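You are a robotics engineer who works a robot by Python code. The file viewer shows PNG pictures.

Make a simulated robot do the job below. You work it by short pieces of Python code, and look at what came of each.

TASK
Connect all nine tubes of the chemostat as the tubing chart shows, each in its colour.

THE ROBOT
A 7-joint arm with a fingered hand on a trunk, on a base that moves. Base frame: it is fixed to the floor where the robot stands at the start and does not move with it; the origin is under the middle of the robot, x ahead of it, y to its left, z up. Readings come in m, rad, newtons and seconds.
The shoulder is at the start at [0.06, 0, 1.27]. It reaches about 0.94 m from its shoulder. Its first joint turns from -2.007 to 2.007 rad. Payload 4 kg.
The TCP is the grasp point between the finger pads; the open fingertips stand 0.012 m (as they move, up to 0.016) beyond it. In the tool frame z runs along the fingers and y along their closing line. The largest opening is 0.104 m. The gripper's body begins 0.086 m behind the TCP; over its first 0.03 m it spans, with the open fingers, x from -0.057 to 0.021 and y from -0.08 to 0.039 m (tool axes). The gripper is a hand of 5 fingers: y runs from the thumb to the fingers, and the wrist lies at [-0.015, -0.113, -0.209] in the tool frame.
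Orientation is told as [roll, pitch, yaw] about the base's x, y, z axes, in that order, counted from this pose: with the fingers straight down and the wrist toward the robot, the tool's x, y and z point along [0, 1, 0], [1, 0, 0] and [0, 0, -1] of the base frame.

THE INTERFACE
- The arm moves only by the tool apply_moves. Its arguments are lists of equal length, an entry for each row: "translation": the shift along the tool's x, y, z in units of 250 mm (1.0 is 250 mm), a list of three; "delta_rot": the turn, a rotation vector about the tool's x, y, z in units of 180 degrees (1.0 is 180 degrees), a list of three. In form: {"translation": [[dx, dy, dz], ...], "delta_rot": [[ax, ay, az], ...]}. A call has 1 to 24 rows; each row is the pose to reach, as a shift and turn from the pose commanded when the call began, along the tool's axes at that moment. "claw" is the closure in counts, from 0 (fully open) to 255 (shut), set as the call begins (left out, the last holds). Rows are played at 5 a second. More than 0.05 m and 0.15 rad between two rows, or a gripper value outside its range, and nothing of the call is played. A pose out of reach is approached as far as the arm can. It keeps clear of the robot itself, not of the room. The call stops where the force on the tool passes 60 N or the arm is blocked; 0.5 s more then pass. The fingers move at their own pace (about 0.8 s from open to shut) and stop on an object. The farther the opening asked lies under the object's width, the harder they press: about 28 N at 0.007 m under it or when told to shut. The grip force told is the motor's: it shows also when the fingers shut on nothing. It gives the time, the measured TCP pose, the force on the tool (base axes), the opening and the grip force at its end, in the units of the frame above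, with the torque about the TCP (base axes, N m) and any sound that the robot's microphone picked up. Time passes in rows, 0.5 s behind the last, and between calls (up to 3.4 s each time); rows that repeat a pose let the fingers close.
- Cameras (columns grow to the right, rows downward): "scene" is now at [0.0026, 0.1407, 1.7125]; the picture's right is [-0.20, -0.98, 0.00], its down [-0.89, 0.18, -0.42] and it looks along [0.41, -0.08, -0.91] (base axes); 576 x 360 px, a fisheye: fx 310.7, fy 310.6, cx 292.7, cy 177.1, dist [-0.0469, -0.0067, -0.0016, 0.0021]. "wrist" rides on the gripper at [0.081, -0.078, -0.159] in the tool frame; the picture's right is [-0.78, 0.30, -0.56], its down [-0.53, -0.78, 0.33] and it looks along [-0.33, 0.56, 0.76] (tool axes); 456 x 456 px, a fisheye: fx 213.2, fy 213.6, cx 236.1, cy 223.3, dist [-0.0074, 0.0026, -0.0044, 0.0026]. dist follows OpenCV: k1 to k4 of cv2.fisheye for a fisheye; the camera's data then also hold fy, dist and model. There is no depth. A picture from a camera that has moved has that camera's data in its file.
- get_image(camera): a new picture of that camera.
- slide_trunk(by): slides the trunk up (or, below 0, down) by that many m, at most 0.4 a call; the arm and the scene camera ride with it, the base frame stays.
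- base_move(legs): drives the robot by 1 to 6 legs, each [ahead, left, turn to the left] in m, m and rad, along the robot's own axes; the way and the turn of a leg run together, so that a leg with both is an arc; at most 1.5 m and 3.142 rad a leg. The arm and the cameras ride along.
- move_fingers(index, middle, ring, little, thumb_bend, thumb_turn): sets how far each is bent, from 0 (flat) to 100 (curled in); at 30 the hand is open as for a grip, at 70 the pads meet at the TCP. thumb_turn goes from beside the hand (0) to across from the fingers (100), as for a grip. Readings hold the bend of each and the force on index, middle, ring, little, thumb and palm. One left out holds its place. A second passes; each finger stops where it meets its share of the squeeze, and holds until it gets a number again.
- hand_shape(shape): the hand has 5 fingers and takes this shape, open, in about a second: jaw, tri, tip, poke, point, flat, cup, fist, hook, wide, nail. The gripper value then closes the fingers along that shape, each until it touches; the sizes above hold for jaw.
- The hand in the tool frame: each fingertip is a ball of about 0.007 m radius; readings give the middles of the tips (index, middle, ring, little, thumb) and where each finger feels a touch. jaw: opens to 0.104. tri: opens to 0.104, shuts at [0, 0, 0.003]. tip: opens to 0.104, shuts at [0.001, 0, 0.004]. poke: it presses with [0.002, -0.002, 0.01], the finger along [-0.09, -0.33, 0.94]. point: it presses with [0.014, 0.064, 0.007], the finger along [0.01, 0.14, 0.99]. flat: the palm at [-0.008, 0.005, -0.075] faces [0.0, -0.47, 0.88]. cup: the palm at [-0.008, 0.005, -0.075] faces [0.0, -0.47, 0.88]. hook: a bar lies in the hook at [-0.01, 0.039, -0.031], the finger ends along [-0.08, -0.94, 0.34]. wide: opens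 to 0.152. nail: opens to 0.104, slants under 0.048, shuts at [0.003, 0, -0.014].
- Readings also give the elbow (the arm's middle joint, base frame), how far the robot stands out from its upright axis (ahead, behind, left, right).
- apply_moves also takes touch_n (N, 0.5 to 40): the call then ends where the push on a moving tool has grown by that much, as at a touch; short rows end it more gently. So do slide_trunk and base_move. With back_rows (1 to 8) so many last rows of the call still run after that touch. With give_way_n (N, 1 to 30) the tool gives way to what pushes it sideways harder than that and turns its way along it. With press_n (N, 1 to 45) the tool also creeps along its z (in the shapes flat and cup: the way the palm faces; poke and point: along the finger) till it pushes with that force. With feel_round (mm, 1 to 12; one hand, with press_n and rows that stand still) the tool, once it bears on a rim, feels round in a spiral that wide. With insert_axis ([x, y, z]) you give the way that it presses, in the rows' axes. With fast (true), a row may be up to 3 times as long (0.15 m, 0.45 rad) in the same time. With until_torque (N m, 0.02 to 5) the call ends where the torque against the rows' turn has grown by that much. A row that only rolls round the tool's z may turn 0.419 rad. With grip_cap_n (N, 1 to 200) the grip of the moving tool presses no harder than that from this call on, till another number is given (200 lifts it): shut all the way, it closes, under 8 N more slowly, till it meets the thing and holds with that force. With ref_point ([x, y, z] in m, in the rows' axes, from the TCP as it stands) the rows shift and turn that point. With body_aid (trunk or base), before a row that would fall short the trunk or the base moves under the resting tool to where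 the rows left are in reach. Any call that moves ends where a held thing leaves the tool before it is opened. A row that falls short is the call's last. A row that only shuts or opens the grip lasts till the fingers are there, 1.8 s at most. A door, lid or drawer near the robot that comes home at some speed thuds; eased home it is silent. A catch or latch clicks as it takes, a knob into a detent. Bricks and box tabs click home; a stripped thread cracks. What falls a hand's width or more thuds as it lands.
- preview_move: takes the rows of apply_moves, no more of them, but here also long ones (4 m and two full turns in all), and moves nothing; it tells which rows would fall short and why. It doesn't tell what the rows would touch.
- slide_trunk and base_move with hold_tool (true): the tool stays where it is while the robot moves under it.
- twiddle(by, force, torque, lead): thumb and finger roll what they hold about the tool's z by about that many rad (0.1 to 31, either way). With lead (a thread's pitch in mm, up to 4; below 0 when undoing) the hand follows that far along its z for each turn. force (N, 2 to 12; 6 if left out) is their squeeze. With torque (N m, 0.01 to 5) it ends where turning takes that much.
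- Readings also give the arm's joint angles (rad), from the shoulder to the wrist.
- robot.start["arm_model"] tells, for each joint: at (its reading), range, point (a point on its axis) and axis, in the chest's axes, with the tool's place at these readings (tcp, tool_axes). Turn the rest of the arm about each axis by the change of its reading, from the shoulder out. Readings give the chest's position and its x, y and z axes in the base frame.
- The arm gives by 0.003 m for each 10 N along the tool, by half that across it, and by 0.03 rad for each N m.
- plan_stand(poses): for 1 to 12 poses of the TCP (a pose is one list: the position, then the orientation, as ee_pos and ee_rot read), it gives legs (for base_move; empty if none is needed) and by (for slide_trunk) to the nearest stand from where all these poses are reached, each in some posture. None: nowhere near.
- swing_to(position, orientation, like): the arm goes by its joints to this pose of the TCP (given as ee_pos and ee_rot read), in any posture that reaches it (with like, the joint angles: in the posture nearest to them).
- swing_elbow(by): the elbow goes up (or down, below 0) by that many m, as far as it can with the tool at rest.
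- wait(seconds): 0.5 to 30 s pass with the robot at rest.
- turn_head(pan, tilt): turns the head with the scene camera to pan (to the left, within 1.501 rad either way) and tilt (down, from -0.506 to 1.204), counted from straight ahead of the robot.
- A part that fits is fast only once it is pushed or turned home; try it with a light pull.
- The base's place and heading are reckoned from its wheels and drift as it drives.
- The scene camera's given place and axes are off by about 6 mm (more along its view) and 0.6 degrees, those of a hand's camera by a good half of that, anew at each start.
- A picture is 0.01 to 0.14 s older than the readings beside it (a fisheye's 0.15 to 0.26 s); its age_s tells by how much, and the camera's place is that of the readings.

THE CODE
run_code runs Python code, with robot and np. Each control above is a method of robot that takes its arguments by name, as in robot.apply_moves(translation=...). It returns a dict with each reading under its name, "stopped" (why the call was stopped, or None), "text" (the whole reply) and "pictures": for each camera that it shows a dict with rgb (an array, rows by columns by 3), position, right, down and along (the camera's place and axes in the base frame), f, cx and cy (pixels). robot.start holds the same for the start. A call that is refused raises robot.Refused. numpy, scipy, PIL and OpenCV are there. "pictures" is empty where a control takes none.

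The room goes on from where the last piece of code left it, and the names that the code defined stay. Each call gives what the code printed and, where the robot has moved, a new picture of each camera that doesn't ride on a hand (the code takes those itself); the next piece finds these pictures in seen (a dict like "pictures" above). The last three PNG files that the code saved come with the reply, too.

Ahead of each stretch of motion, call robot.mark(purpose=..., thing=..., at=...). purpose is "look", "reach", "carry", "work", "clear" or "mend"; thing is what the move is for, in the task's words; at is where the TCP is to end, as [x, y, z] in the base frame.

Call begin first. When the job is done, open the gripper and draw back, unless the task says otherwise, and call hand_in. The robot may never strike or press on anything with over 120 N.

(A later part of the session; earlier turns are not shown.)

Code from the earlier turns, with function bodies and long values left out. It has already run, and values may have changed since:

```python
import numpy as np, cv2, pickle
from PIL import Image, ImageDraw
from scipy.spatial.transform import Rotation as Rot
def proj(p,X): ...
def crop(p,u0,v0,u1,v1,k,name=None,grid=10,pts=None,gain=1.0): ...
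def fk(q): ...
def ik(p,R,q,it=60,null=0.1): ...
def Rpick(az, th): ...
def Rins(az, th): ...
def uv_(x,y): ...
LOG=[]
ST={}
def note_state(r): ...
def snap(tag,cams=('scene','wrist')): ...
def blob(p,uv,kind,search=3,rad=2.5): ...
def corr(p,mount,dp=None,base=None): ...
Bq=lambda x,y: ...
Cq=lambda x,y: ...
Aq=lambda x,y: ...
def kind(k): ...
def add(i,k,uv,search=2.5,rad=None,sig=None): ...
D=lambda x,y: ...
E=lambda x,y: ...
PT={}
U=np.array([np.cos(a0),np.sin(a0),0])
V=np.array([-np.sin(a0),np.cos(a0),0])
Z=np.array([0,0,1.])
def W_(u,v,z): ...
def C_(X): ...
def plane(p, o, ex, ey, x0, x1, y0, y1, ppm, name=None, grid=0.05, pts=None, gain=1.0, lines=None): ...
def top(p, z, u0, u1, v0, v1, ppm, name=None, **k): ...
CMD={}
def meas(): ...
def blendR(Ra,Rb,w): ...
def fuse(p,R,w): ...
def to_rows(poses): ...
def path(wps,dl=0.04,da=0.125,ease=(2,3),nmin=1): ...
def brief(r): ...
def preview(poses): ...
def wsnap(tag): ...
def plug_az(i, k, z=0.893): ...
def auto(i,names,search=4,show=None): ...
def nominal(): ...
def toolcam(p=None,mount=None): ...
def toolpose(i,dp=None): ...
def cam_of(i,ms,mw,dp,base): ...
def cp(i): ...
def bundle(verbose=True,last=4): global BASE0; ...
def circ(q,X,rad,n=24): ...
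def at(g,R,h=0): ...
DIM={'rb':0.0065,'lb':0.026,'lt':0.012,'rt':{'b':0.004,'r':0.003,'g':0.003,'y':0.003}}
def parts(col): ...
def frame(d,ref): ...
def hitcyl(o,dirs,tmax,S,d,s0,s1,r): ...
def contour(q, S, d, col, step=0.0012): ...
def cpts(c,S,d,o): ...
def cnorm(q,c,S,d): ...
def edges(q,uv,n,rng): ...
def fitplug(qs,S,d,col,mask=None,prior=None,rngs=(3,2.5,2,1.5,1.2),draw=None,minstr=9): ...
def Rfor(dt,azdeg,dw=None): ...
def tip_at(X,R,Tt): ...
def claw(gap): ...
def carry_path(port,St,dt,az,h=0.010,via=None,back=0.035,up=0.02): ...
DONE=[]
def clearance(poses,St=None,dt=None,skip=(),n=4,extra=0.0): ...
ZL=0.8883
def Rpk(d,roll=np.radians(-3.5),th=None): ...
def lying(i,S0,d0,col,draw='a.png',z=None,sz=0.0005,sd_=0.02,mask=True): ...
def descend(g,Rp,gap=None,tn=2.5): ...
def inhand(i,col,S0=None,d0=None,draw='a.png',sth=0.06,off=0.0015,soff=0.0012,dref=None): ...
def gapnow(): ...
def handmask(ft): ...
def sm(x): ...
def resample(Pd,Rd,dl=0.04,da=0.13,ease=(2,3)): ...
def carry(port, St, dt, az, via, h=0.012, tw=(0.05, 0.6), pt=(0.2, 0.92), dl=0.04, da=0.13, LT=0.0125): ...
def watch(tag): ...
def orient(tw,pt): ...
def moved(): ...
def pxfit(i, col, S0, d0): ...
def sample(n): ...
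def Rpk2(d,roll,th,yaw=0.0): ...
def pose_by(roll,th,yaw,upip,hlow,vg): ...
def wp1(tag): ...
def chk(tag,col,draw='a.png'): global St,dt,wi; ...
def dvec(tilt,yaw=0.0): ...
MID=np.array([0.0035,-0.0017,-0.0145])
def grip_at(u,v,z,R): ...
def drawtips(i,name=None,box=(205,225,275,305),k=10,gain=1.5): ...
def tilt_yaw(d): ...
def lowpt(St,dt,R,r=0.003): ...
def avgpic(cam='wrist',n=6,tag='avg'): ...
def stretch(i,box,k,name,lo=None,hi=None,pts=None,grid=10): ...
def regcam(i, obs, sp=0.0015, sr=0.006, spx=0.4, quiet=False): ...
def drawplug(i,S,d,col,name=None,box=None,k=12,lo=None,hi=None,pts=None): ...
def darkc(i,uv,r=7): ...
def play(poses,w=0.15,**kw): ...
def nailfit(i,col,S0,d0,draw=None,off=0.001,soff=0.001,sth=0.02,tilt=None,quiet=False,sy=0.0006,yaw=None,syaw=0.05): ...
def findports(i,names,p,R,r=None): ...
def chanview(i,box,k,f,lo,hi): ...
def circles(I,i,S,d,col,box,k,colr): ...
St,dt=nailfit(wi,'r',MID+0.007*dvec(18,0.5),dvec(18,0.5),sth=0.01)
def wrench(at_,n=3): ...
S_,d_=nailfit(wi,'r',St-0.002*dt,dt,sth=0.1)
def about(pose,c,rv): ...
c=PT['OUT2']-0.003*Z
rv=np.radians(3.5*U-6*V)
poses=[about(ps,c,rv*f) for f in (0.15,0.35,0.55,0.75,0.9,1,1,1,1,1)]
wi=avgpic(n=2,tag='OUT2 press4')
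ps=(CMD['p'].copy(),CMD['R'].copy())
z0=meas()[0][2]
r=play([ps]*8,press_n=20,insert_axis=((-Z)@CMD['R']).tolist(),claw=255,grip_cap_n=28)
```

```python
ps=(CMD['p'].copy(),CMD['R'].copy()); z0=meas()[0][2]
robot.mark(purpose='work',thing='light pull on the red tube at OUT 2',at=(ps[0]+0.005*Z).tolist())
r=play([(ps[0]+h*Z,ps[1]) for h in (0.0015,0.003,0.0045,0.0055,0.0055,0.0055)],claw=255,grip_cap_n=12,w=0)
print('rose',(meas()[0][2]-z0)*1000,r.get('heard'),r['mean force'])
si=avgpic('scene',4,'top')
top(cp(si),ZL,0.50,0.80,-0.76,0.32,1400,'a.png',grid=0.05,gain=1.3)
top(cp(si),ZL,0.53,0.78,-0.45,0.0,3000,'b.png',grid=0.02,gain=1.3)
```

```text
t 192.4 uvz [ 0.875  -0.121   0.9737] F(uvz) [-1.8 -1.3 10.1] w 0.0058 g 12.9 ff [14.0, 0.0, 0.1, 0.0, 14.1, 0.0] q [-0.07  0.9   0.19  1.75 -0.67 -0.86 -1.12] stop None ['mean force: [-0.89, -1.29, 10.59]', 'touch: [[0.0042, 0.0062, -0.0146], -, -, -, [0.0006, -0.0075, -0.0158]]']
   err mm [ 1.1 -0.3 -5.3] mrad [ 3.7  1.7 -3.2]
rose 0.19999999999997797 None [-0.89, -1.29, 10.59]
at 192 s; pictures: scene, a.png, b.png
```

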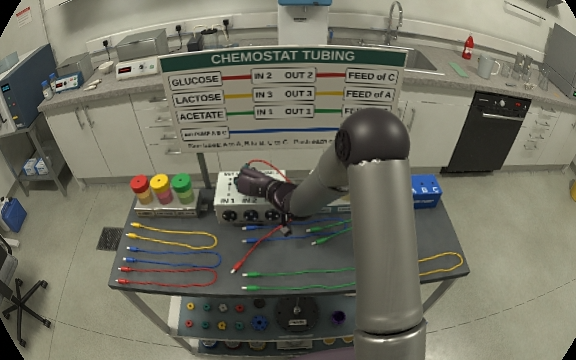

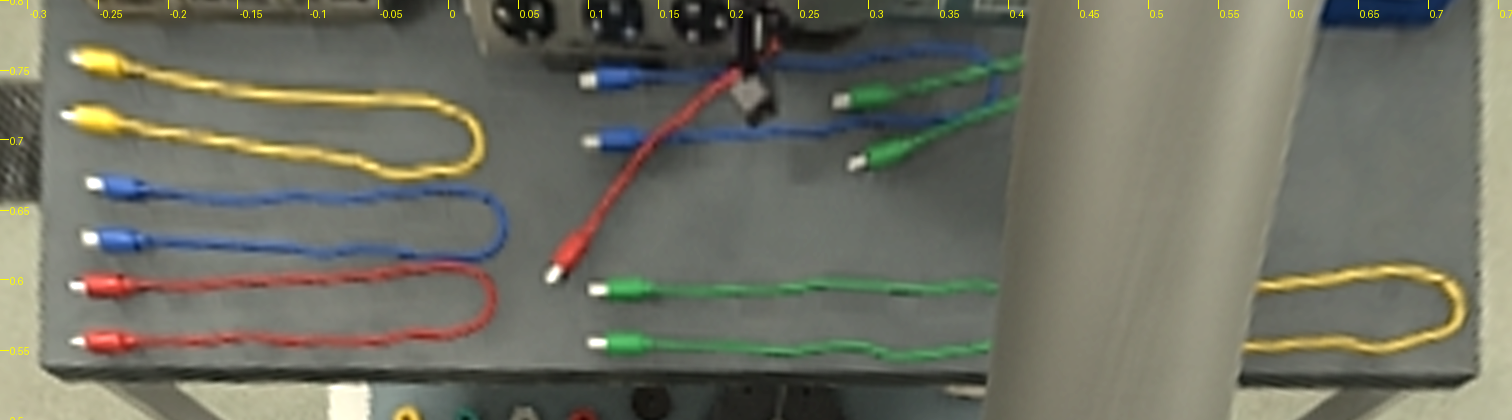

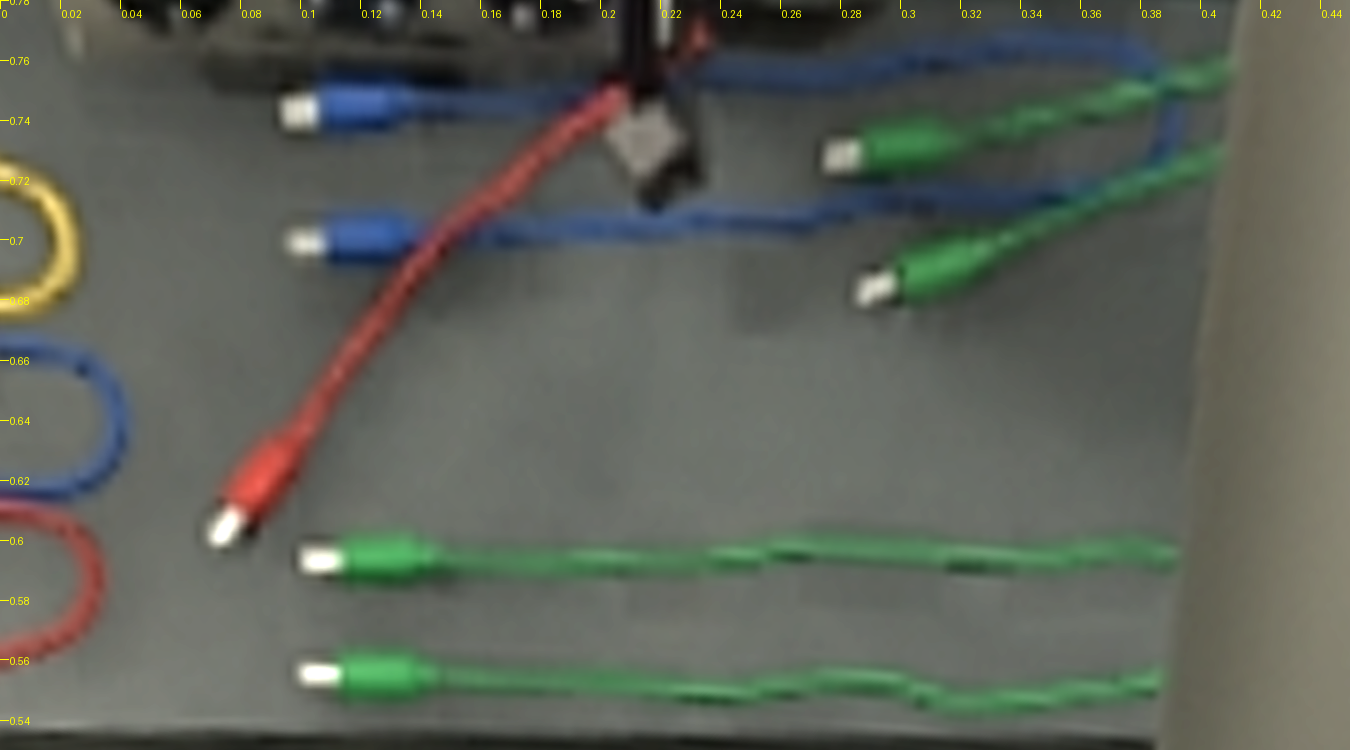

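```python
pm,Rm=meas(); CMD['p'][2]=pm[2]-0.002-0.0056
ps=(CMD['p'].copy(),CMD['R'].copy()); z0=pm[2]
r=play([(ps[0]+h*Z,ps[1]) for h in (0.0025,0.005,0.0075,0.0075,0.0075)],w=0)
print('rose',(meas()[0][2]-z0)*1000,r.get('heard'),r['mean force'])
DONE.append('OUT2')
def dirv(azdeg): a=np.radians(azdeg); return np.cos(a)*U+np.sin(a)*V
S=W_(0.612,-0.079,ZL); d=dirv(146)
G=np.array([0.0025,-0.0008,-0.0145])
Rp=Rpk2(d,-2,15,15); g=S-0.016*d
hov=at(g,Rp,0.032)
p0,R0c=CMD['p'].copy(),CMD['R'].copy(); back=-R0c[:,2]
wps=[(p0+0.035*back+0.004*Z,R0c),grip_at(0.76,-0.11,1.01,blendR(R0c,Rp,0.25)),grip_at(0.67,-0.095,0.985,blendR(R0c,Rp,0.72)),hov]
poses=path(wps,dl=0.035,da=0.135)
clearance(poses[3:],n=5); preview(poses)
```

```text
t 193.5 uvz [ 0.8755 -0.1209  0.9774] F(uvz) [-0.5  0.9 -2.6] w 0.0052 g 12.2 ff [11.3, 0.1, 0.0, 0.0, 10.6, 0.0] q [-0.07  0.88  0.19  1.75 -0.67 -0.85 -1.11] stop None ['mean force: [-0.9, 0.34, -0.93]', 'touch: [[0.0046, 0.0063, -0.0139], -, -, -, [0.0022, -0.0074, -0.0161]]']
   err mm [ 1.5 -0.3  3.8] mrad [-2.5  5.4 -3.8]
rose 3.7000000000000366 None [-0.9, 0.34, -0.93]
clearance: ['table/mdip row12 21mm', 'pump/tprox row0 29mm', 'plug OUT2/mdip row0 58mm', 'chart/mdip row0 93mm', 'bA/ipip row0 130mm']
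16 rows; every row is in reach
fingertips at the last pose, as now bent (base frame): [[0.611, 0.158, 0.924], [0.637, 0.148, 0.963], [0.654, 0.146, 0.966], [0.667, 0.145, 0.968], [0.616, 0.138, 0.925]]
at 194 s; pictures: scene
```

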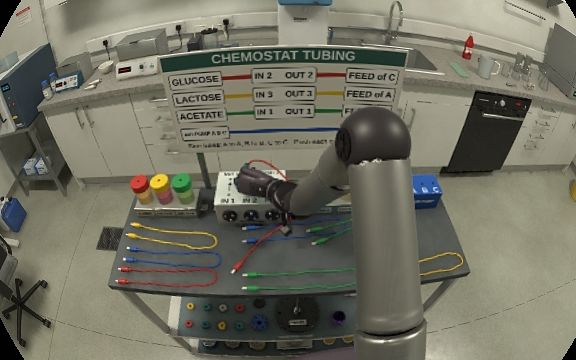

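```python
robot.mark(purpose='clear',thing='red tube at OUT 2',at=wps[0][0].tolist())
r=play([(p0-0.0012*Z,R0c)]*2,claw=claw(0.021),w=0)
print(r['fingertips'][0],r['fingertips'][4])
robot.mark(purpose='reach',thing='other end of the red tube',at=hov[0].tolist())
r=play(poses)
print(r['fingertips'][0],r['fingertips'][4])
si,wi=wsnap('hover r2b')
crop(cp(wi),0,0,456,456,2.2,'w.png',grid=50,gain=1.2)
S,d=lying(wi,S,d,'r',draw='a.png',sz=0.001,sd_=0.08)
top(cp(si),ZL,0.50,0.92,-0.76,0.32,1400,'b.png',grid=0.05,gain=1.2)
```

```text
t 194.6 uvz [ 0.8753 -0.1211  0.9778] F(uvz) [-1.1 -0.   0.1] w 0.0217 g 0.1 ff [0.0, 1.3, 0.0, 0.0, 0.1, 0.0] q [-0.07  0.88  0.19  1.75 -0.67 -0.85 -1.12] stop None ['touch: [-, [-0.0098, 0.0007, -0.0255], -, -, -]']
   err mm [ 1.3 -0.4  5.4] mrad [-2.5  3.1 -4.9]
[0.0027, 0.0176, -0.0142] [0.002, -0.0192, -0.0147]
t 198.3 uvz [ 0.625  -0.0875  0.9119] F(uvz) [ 0.3  0.2 -0.6] w 0.0215 g 0.2 ff [0.0, 0.1, 0.0, 0.0, 0.0, 0.0] q [ 0.56  1.24  1.24  1.88 -0.89  0.52 -0.24] stop None []
   err mm [ 0.6 -1.3  6.2] mrad [-6.   1.9 -2.1]
[0.0027, 0.0176, -0.0142] [0.0014, -0.0185, -0.0155]
lying S [ 0.6106 -0.0767  0.8882] az 134.6 el -0.7 cost 0.32
at 198 s; pictures: scene, w.png, a.png, b.png
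```

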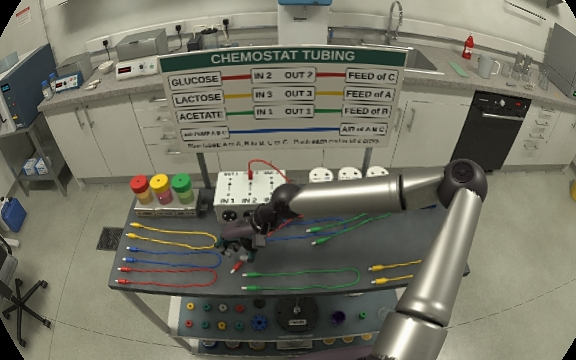

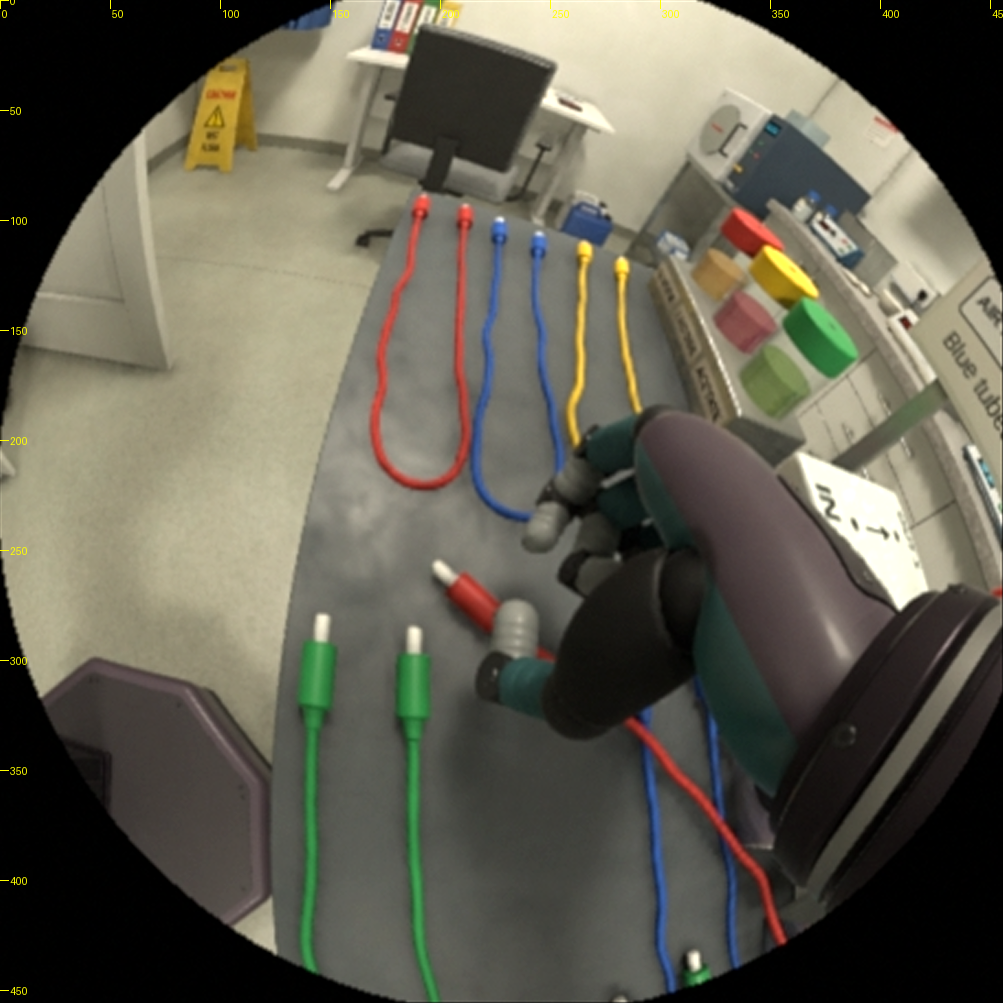

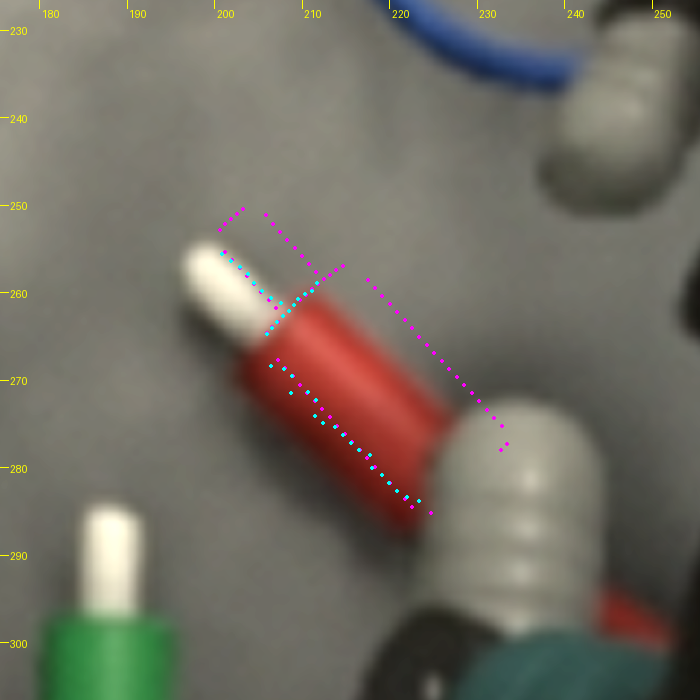

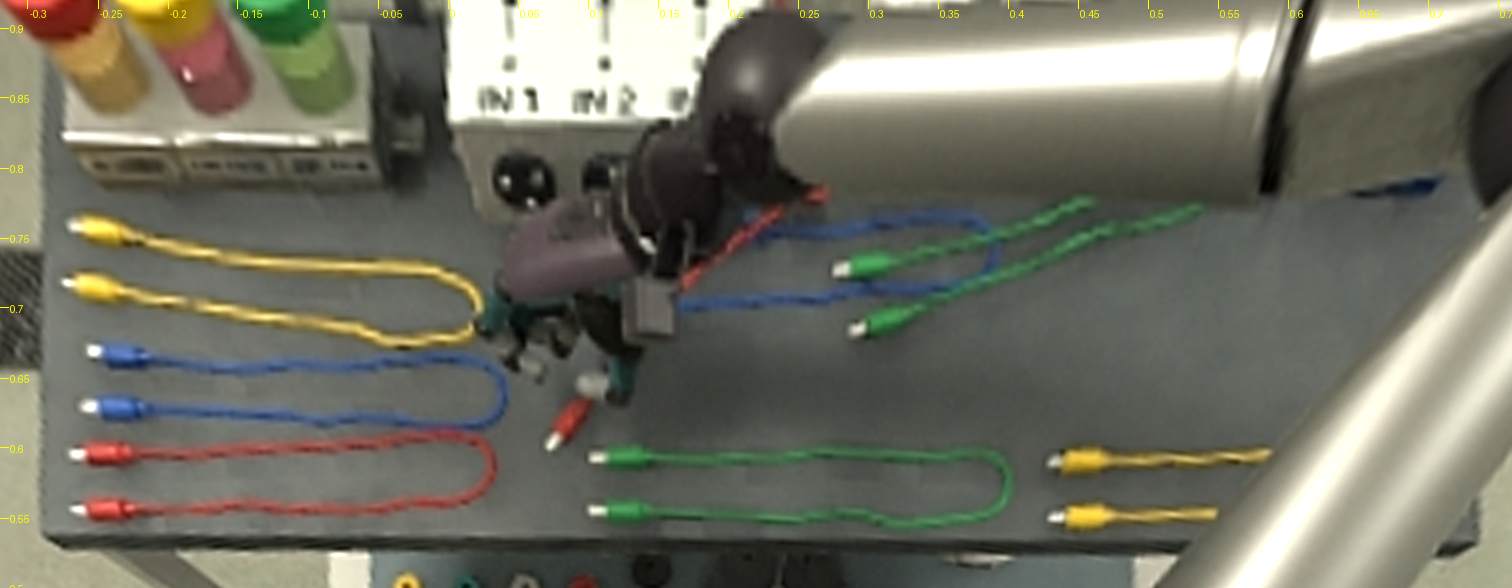

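```python
def colmaps(q,col):
    im=q['rgb'].astype(np.float32)+1; s=im.sum(2); r_,g_,b_=im[...,0]/s,im[...,1]/s,im[...,2]/s
    c={'r':(r_-0.40)/0.1,'g':(g_-0.385)/0.06,'b':(b_-0.36)/0.08,'y':(0.25-b_)/0.08*(g_>0.33)}[col]
    c=np.clip(c,0,1); lum=s/3; sat=np.max(np.abs(np.stack([r_-0.35,g_-0.345,b_-0.305])),0)
    bg=cv2.medianBlur(np.clip(lum,0,255).astype(np.uint8),31).astype(np.float32)
    w=np.clip((lum-bg-15)/40,0,1)*(sat<0.045)
    return c.astype(np.float32),w.astype(np.float32)
def samp(m,uv): return cv2.remap(m,uv[:,0:1].astype(np.float32),uv[:,1:2].astype(np.float32),cv2.INTER_LINEAR)[:,0]
def search_lying(i,S0,d0,col,rng=0.012,daz=21,z=None,step=0.0015):
    q=cp(i); c,w=colmaps(q,col); z=ZL if z is None else z; az0=np.arctan2(d0[1],d0[0]); o=np.array(q['position'])
    sb=[(s,t) for s in (-0.002,-0.006,-0.011,-0.016,-0.021) for t in (-0.005,0,0.005)]
    so=[(s,t) for s in (-0.003,-0.008,-0.014,-0.02) for t in (-0.0085,0.0085)]+[(0.003,t) for t in (-0.005,0,0.005)]
    sw=[(s,0) for s in (0.003,0.006,0.009)]
    L=np.array(sb+so+sw); best=(-9,)
    gx,gy=np.meshgrid(np.arange(-rng,rng+1e-6,step),np.arange(-rng,rng+1e-6,step)); SS=np.c_[S0[0]+gx.ravel(),S0[1]+gy.ravel(),np.full(gx.size,z)]
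    for a in az0+np.radians(np.arange(-daz,daz+0.1,3)):
        d=np.array([np.cos(a),np.sin(a),0]); n=frame(d,o-S0)[1]
        X=(SS[:,None,:]+L[None,:,0:1]*d+L[None,:,1:2]*n).reshape(-1,3); uv=proj(q,X)
        cc=samp(c,uv).reshape(len(SS),-1); ww=samp(w,uv).reshape(len(SS),-1)
        sc=cc[:,:15].mean(1)-0.8*cc[:,15:26].mean(1)+0.5*ww[:,26:].mean(1); k=np.argmax(sc)
        if sc[k]>best[0]: best=(sc[k],SS[k].copy(),d)
    return best[1],best[2],best[0]
def locate(i,S0,d0,col,draw='a.png',**k):
    sk={a:k.pop(a) for a in ('rng','daz','step') if a in k}
    S,d,sc=search_lying(i,S0,d0,col,z=k.get('z'),**sk); print('search score %.2f'%sc)
    return lying(i,S,d,col,draw=draw,**k)
S,d=locate(wi,S,dirv(143),'r',sz=0.001,sd_=0.08)
Sg,dg=locate(wi,PT['g1a']-0.006*V,V,'g',draw='b.png')
Sg2,dg2=locate(wi,PT['g1b']-0.006*V,V,'g',draw=None)
print(C_(PT['g1a']),C_(PT['g1b']))
p,R=toolpose(wi)[:2]; print(C_(p),C_(CMD['p']))
```

```text
search score 1.49
lying S [ 0.607  -0.0806  0.8874] az 140.0 el -1.2 cost 0.23
search score 1.50
lying S [ 0.5905 -0.1145  0.888 ] az 90.7 el -1.2 cost 0.36
search score 1.50
lying S [ 0.5531 -0.1142  0.888 ] az 90.6 el -1.0 cost 0.34
[ 0.5945 -0.1066  0.8886] [ 0.5544 -0.1064  0.8887]
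[ 0.6246 -0.087   0.9113] [ 0.625  -0.0875  0.9119]
at 198 s; pictures: a.png, b.png
```

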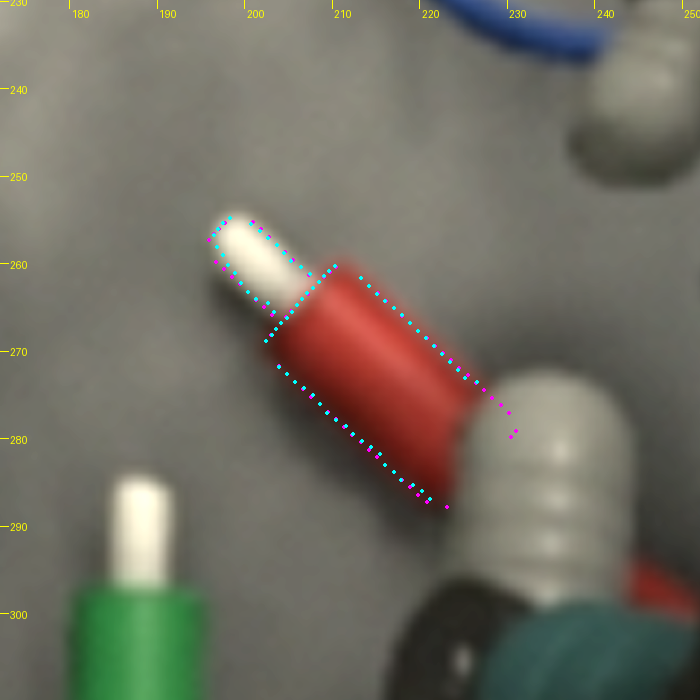

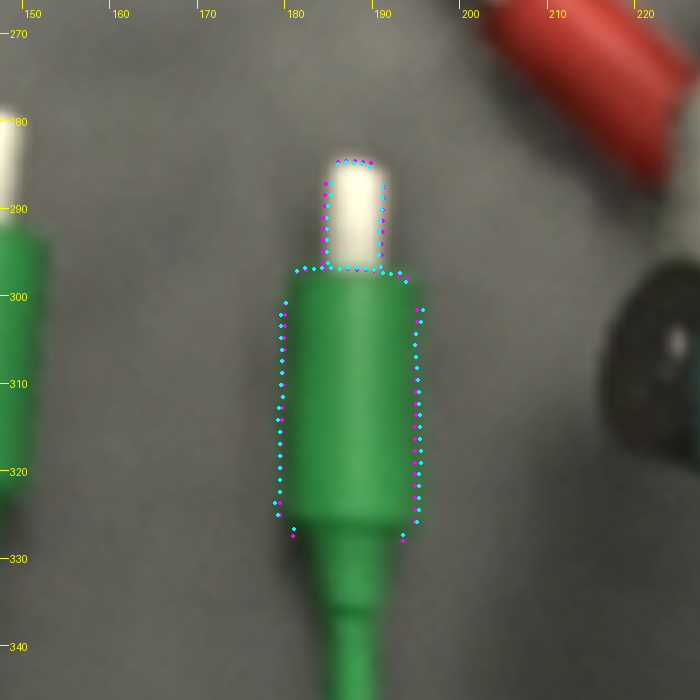

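```python
def down(g,Rp,tn=2.5,hs=(0.024,0.017,0.011,0.006,0.003,0.0015,0.0,-0.001,-0.002,-0.003),**kw):
    R0c=CMD['R'].copy(); h0=CMD['p']+R0c@G-g; poses=[]
    hs=[h for h in hs if h<h0[2]-0.002]
    for h in hs:
        f=float(np.clip((h0[2]-h)/max(h0[2]-0.015,0.004),0,1)); poses.append(at(g+(1-f)*h0*[1,1,0],blendR(R0c,Rp,f),h))
    r=play(poses,touch_n=tn,w=0,**kw); p,R=meas(); print('pinch centre off goal mm',np.round(C_(p+R@G-g)*1000,1),r.get('touch')); return r
def shut(cap=5,n=5):
    r=play([(CMD['p'].copy(),CMD['R'].copy())]*n,claw=255,grip_cap_n=cap,press_n=3,insert_axis=((-Z)@CMD['R']).tolist())
    CMD['p']=CMD['p']-0.0012*Z
    print(r['fingertips'][0],r['fingertips'][4],r.get('touch')); return r
fuse(p,R,0.5)
Rp=Rpk2(d,-2,14,17); g=S-0.0165*d+0.0015*Rp[:,1]; g[2]=0.8888
robot.mark(purpose='reach',thing='other end of the red tube',at=at(g,Rp)[0].tolist())
r=down(g,Rp)
wi=wp1('r2b down'); S,d=locate(wi,S,d,'r',draw='a.png',rng=0.005,daz=9,sz=0.001,sd_=0.08)
p,R=toolpose(wi)[:2]; print('in tool S',(S-p)@R,'d',d@R,tilt_yaw(d@R))
crop(cp(wi),150,180,330,360,5,'w.png',grid=10,gain=1.3)
```

```text
t 201.0 uvz [ 0.6204 -0.0868  0.8739] F(uvz) [-0.3  0.4  1. ] w 0.0215 g 0.0 ff [0.0, 0.0, 0.1, 0.0, 0.4, 0.0] q [ 0.51  1.2   1.09  1.93 -0.96  0.32 -0.13] stop stopped in row 9: the force on the tool changed by as much as was asked; the commanded pose now lies on the row's line, as far along as the tool got ['touch: [-, -, -, -, [-0.0014, -0.0212, -0.0079]]', "stopped in row 9: the force on the tool changed by as much as was asked; the commanded pose now lies on the row's line, as far along as the tool got"]
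pinch centre off goal mm [ 0.6  1.3 -0.3] [None, None, None, None, [-0.0014, -0.0212, -0.0079]]
search score 1.38
lying S [ 0.6105 -0.0803  0.8867] az 137.7 el -7.4 cost 0.28
in tool S [ 0.0146  0.0038 -0.0098] d [0.8748 0.3218 0.3622] (np.float64(22.492664189343408), np.float64(18.769411965801005))
at 201 s; pictures: scene, a.png, w.png
```

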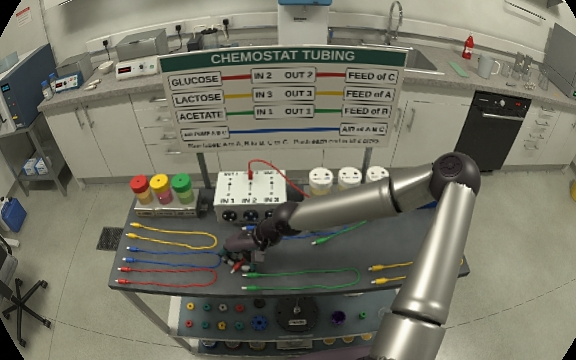

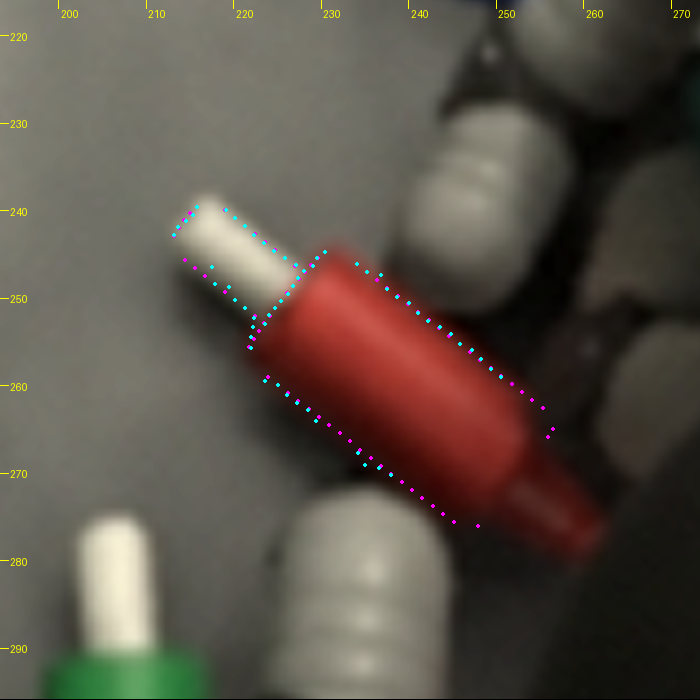

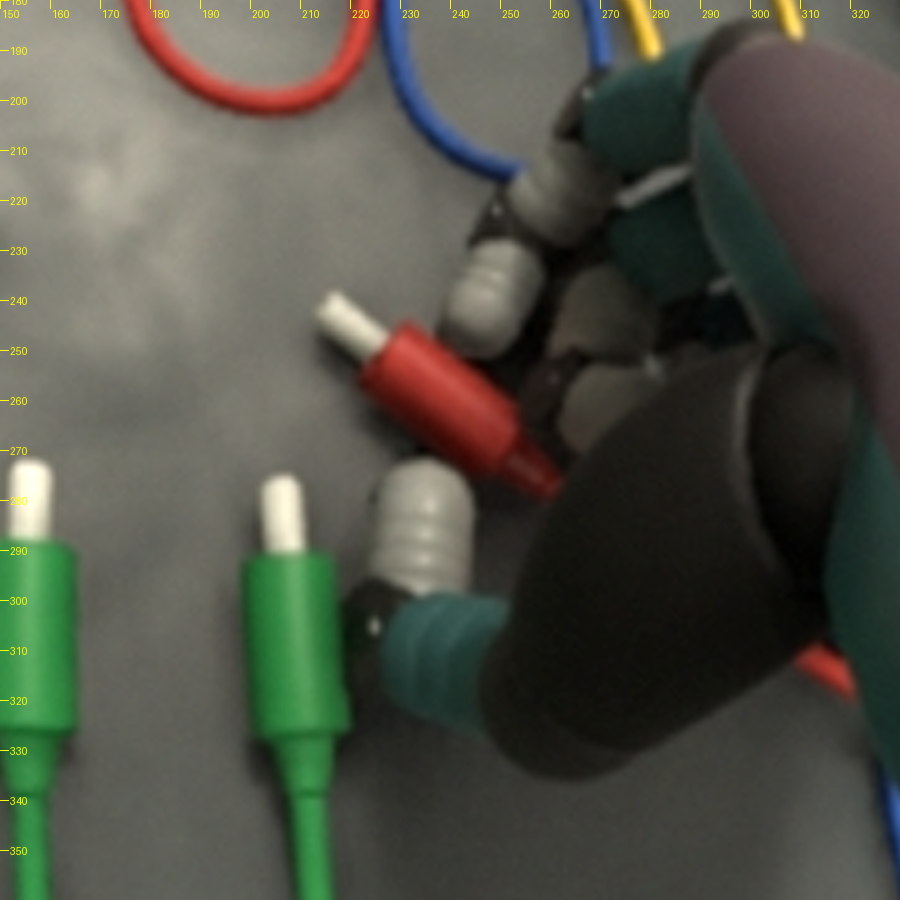

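```python
DIM['lb']=0.0245
r=shut(5)
wi=wp1('r2b shut')
St,dt=nailfit(wi,'r',MID+0.0135*dvec(21,12),dvec(21,12),sth=0.05,off=0,draw='a.png')
p0,R0c=CMD['p'].copy(),CMD['R'].copy()
robot.mark(purpose='carry',thing='other end of the red tube to FEED of C',at=(p0+0.04*Z).tolist())
r=play([(p0+h*Z+k*U,R0c) for h,k in ((0.004,0),(0.011,0.001),(0.019,0.003),(0.028,0.005),(0.036,0.007),(0.04,0.008))],claw=255,grip_cap_n=13)
print(r['fingertips'][0],r['fingertips'][4],r.get('touch'))
wi=wp1('r2b lifted'); St,dt=nailfit(wi,'r',St,dt,sth=0.05,off=0,draw='b.png')
```

```text
t 203.4 uvz [ 0.6212 -0.0884  0.8724] F(uvz) [-0.3  0.1  2.5] w 0.0095 g 4.8 ff [4.7, 0.0, 0.0, 0.0, 5.2, 0.1] q [ 0.51  1.21  1.09  1.93 -0.96  0.32 -0.14] stop None ['mean force: [0.29, -0.7, 3.38]', 'touch: [[0.0032, 0.0067, -0.0132], -, -, -, [0.0021, -0.0077, -0.0147]]']
[0.0031, 0.0115, -0.0137] [0.0036, -0.0126, -0.0164] [[0.0032, 0.0067, -0.0132], None, None, None, [0.0021, -0.0077, -0.0147]]
S [ 0.0154  0.0011 -0.0093] d [0.9197 0.1776 0.3502] tilt 20.8 yaw 10.2 out 13.4 mm off 1.2 y -0.6 gap 24.3 line 6.4 shear -1.2 cost 0.37
t 205.3 uvz [ 0.6283 -0.0879  0.9114] F(uvz) [-0.5 -0.4  0.8] w 0.0075 g 13.3 ff [11.0, 0.0, 0.0, 0.0, 11.1, 0.1] q [ 0.55  1.17  1.19  1.92 -0.9   0.42 -0.16] stop None ['touch: [[0.0047, 0.0067, -0.0137], -, -, -, [0.0019, -0.007, -0.0154]]']
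   err mm [0.6 0.2 0.2] mrad [ 4.1  1.6 -0.4]
[0.0045, 0.0107, -0.0137] [0.0026, -0.013, -0.0159] [[0.0047, 0.0067, -0.0137], None, None, None, [0.0019, -0.007, -0.0154]]
S [ 0.0148 -0.0007 -0.0084] d [0.9112 0.112  0.3964] tilt 23.5 yaw 6.4 out 12.9 mm off 1.4 y -0.9 gap 23.9 line 5.3 shear 4.6 cost 0.50
at 205 s; pictures: scene, a.png, b.png
```

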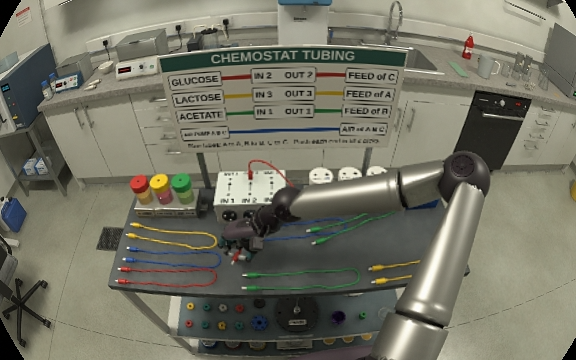

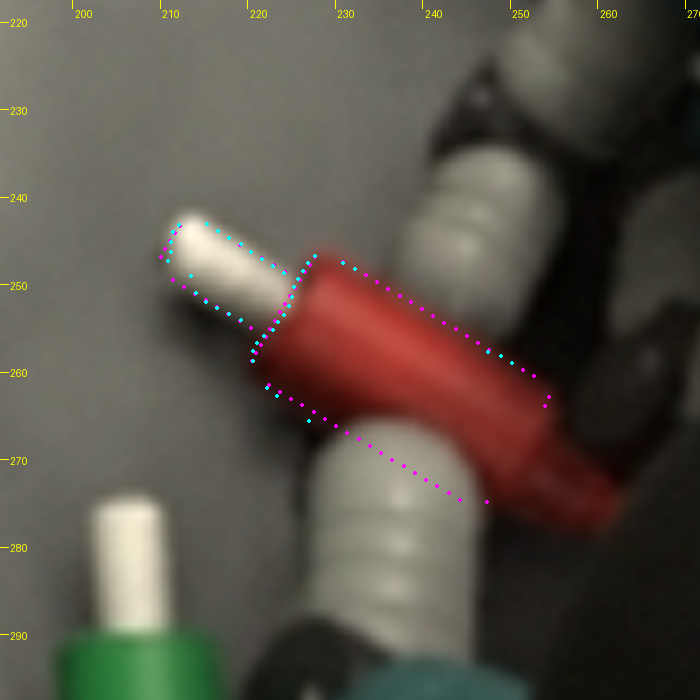

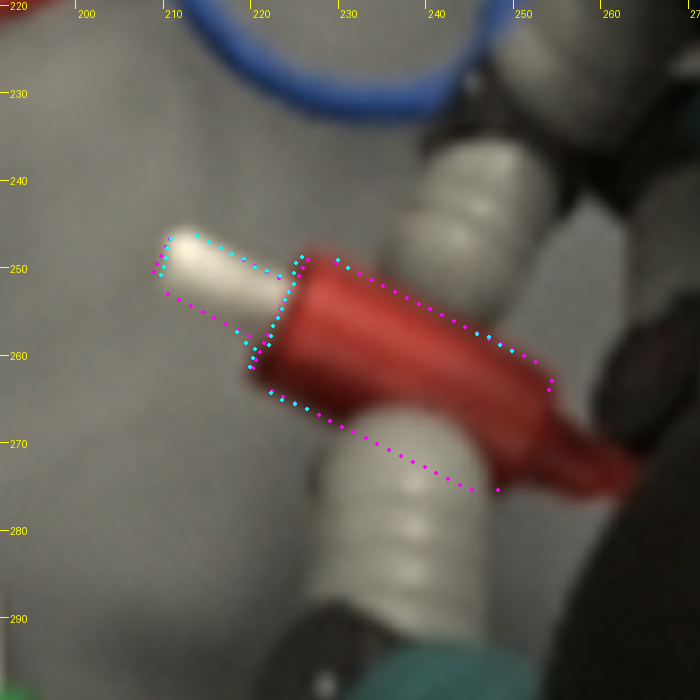

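```python
St,dt=nailfit(wi,'r',St,dt,tilt=19,sth=0.02,off=0.0007)
poses=carry('FC',St,dt,-25,via=[(0.2,0.645,-0.13,0.985),(0.5,0.69,-0.31,1.045),(0.8,0.78,-0.45,1.066)],h=0.04,tw=(0.1,0.9),pt=(0.12,0.85),LT=0.012)
clearance(poses,St,dt,n=6); preview(poses)
def simq(poses,show=3):
    ch=np.array(ST['chest position']); Rc=np.array(ST['chest axes']).T; q=np.array(ST['joint angles'])
    for j,(p,R) in enumerate(poses):
        q,e,P=ik(Rc.T@(p-ch),Rc.T@R,q,it=25,null=0.05)
        if j%show==0 or j==len(poses)-1 or e>0.002: print(j,np.round(q,2),'e %.4f'%e,'elbow',np.round(C_(ch+Rc@P[3]),2))
    return q
simq(poses)
```

```text
S [ 0.0155 -0.0011 -0.0091] d [0.9486 0.0639 0.3099] tilt 18.1 yaw 3.7 out 13.1 mm off 1.8 y -0.6 gap 23.9 line 5.3 shear 4.6 cost 0.35
pitch 86 twist -1
clearance: ['chart/mdip row17 34mm', 'vC/plugtip row16 39mm', 'table/mdip row0 40mm', 'post1/mdip row17 41mm', 'vB/plugtip row16 51mm', 'pump/lmcp row0 60mm']
18 rows; every row is in reach
fingertips at the last pose, as now bent (base frame): [[0.945, -0.117, 1.066], [0.905, -0.127, 1.092], [0.905, -0.127, 1.11], [0.904, -0.128, 1.123], [0.942, -0.14, 1.07]]
0 [ 0.57  1.16  1.22  1.91 -0.88  0.45 -0.17] e 0.0000 elbow [ 0.53 -0.52  1.27]
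3 [ 0.79  1.03  1.42  1.94 -0.81  0.61 -0.28] e 0.0000 elbow [ 0.47 -0.57  1.31]
6 [ 1.12  0.85  1.53  2.1  -0.95  0.51 -0.4 ] e 0.0000 elbow [ 0.38 -0.59  1.36]
9 [ 1.34  0.58  1.46  2.23 -1.23  0.13 -0.36] e 0.0000 elbow [ 0.31 -0.54  1.42]
12 [ 0.98  0.33  0.76  2.27 -0.85 -0.48 -0.94] e 0.0000 elbow [ 0.32 -0.45  1.46]
15 [ 0.91  0.57  0.61  2.06 -0.82 -0.63 -1.23] e 0.0000 elbow [ 0.38 -0.5   1.43]
17 [ 0.87  0.62  0.6   1.96 -0.84 -0.58 -1.21] e 0.0000 elbow [ 0.39 -0.51  1.42]
at 205 s; pictures: scene
```

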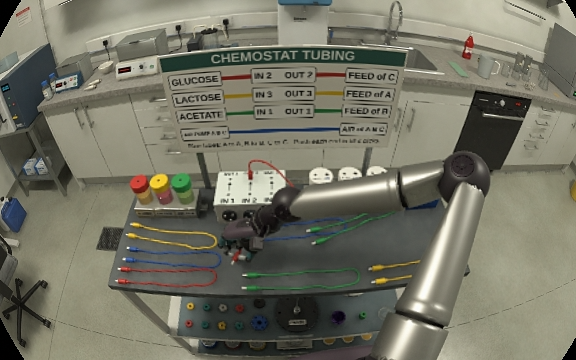

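```python
robot.mark(purpose='carry',thing='other end of the red tube to FEED of C',at=poses[-1][0].tolist())
r=play(poses)
print(r['fingertips'][0],r['fingertips'][4],r.get('touch'))
wi=avgpic(n=3,tag='hover FC')
res=[nailfit(wi,'r',MID+0.013*dvec(tl,yw)+[0,0,0.0015],dvec(tl,yw),sth=0.3,off=0.0012) for tl,yw in ((18,3),(18,-5),(8,-3),(0,0))]
drawplug(wi,*res[0],'r','a.png',k=14)
crop(cp(wi),0,0,456,456,2.2,'w.png',grid=50,gain=1.1,pts=proj(cp(wi),[PT[k] for k in('FA','AA','FB','AB','FC','AC','PA','PB','PC')]))
```

```text
t 210.4 uvz [ 0.8439 -0.4728  1.0668] F(uvz) [0.4 0.8 0. ] w 0.0072 g 13.6 ff [10.9, 0.1, 0.0, 0.0, 10.8, 0.0] q [ 0.9   0.63  0.64  1.97 -0.83 -0.57 -1.24] stop None ['touch: [[0.0033, 0.0054, -0.0133], -, -, -, [0.0023, -0.0071, -0.0148]]']
   err mm [-0.4 -0.3  0.1] mrad [ 2.7 -6.   0. ]
[0.0045, 0.0107, -0.0137] [0.003, -0.0134, -0.015] [[0.0033, 0.0054, -0.0133], None, None, None, [0.0023, -0.0071, -0.0148]]
S [ 0.0163 -0.0011 -0.0078] d [0.9422 0.0711 0.3273] tilt 19.2 yaw 4.1 out 14.0 mm off 2.1 y -0.7 gap 24.2 line 3.1 shear 3.6 cost 0.45
S [ 0.0164 -0.0017 -0.009 ] d [0.968  0.0303 0.2493] tilt 14.4 yaw 1.7 out 13.6 mm off 2.1 y -0.6 gap 24.2 line 3.1 shear 3.6 cost 0.49
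S [ 0.0164 -0.0017 -0.009 ] d [0.9686 0.0292 0.2468] tilt 14.3 yaw 1.7 out 13.6 mm off 2.1 y -0.7 gap 24.2 line 3.1 shear 3.6 cost 0.49
S [ 0.0163 -0.0013 -0.0083] d [0.9519 0.0582 0.3009] tilt 17.5 yaw 3.3 out 13.8 mm off 2.0 y -0.7 gap 24.2 line 3.1 shear 3.6 cost 0.56
at 212 s; pictures: scene, a.png, w.png
```

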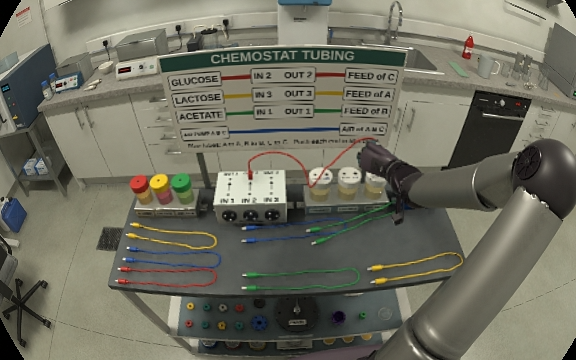

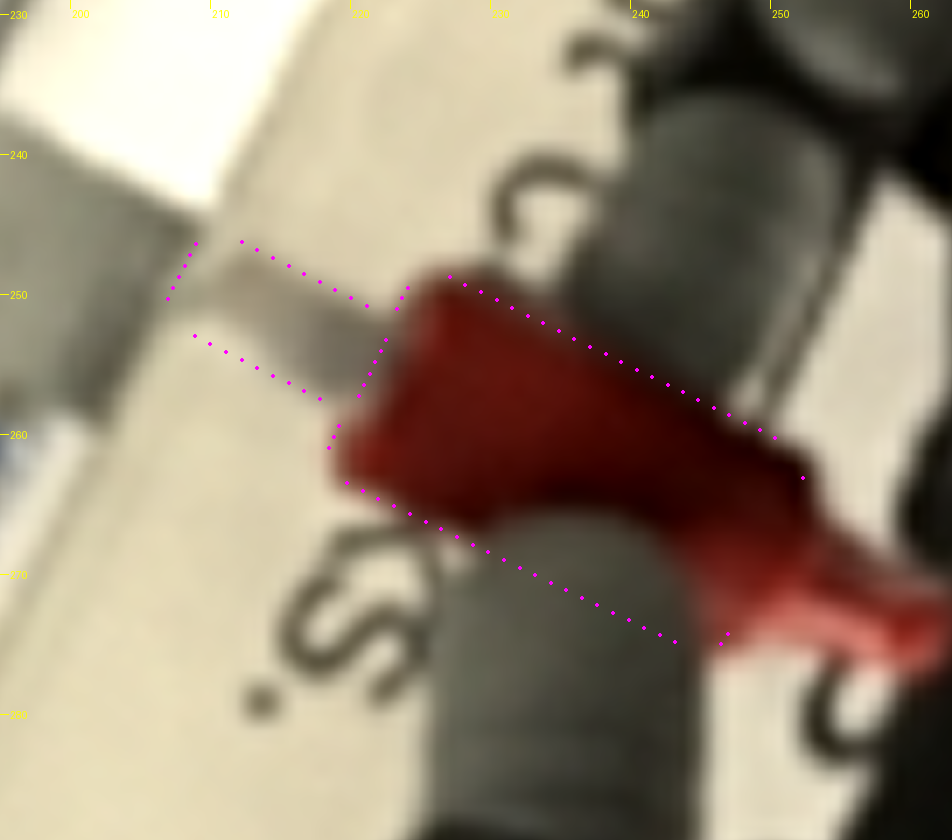

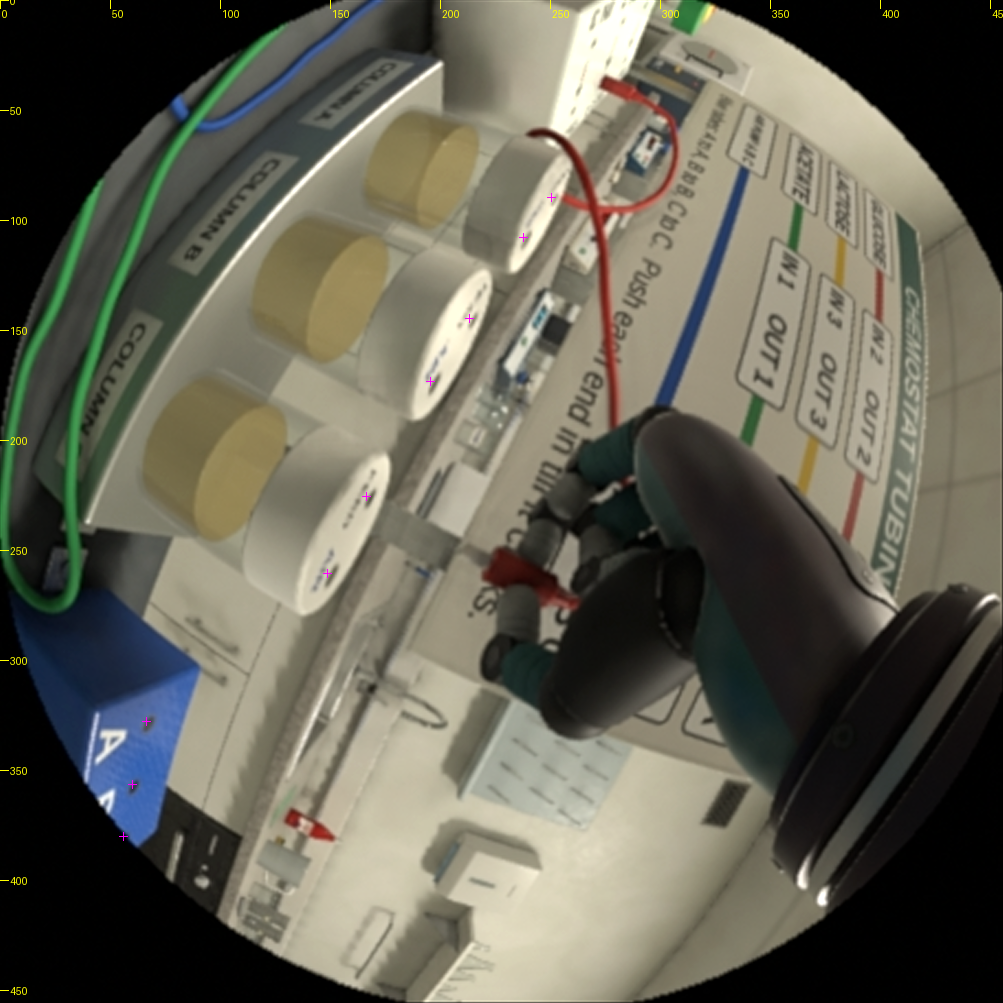

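```python
def showports(i,obs,p,R,name,half=12,k=12):
    tc=toolcam(LOG[i]); n=len(obs); w=2*half*k; I=Image.new('RGB',(w*min(n,4),w*((n+3)//4)))
    for j,(nm,uv) in enumerate(obs.items()):
        b=(uv[0]-half,uv[1]-half,uv[0]+half,uv[1]+half); J=stretch(i,b,k,None,pts=[uv],grid=0); D_=ImageDraw.Draw(J); D_.text((3,3),nm,fill=(255,0,0))
        rr=0.0045 if nm[0] in 'AP' and nm!='ACE' else 0.0035
        for t in np.linspace(0,6.28,24):
            x,y=(proj(tc,(PT[nm]+rr*(np.cos(t)*U+np.sin(t)*V)-p)@R)[0]-b[:2])*k; D_.ellipse([x-1,y-1,x+1,y+1],fill=(0,255,255))
        I.paste(J,(w*(j%4),w*(j//4)))
    I.save(name)
p,R=toolpose(wi)[:2]
obs=findports(wi,['FC','AC','FB','AB','PA','PB'],p-0.0007*Z,R); print(obs)
p,R=regcam(wi,obs,spx=0.5); print('reg-CMD',C_(p-CMD['p'])*1000)
showports(wi,obs,p,R,'a.png')
```

```text
{'FC': array([168.2984, 226.1949]), 'AC': array([150.9201, 260.798 ]), 'FB': array([214.938 , 145.4041]), 'AB': array([197.3432, 174.2263]), 'PA': array([ 67.5358, 328.6019]), 'PB': array([ 60.6155, 357.6373])}
reg: shift uvz mm [-0.3 -0.2 -1.6] rot mrad [-0.9 -1.2  4.4] res px [-0.1 -0.1 -0.2  0.3 -0.  -0.   0.1 -0.2  0.1  0.   0.1 -0.2] sd [0.6 0.4 0.2 2.8 5.3 4.1]
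reg-CMD [-1.5707 -0.3436 -1.5204]
at 212 s; pictures: a.png
```

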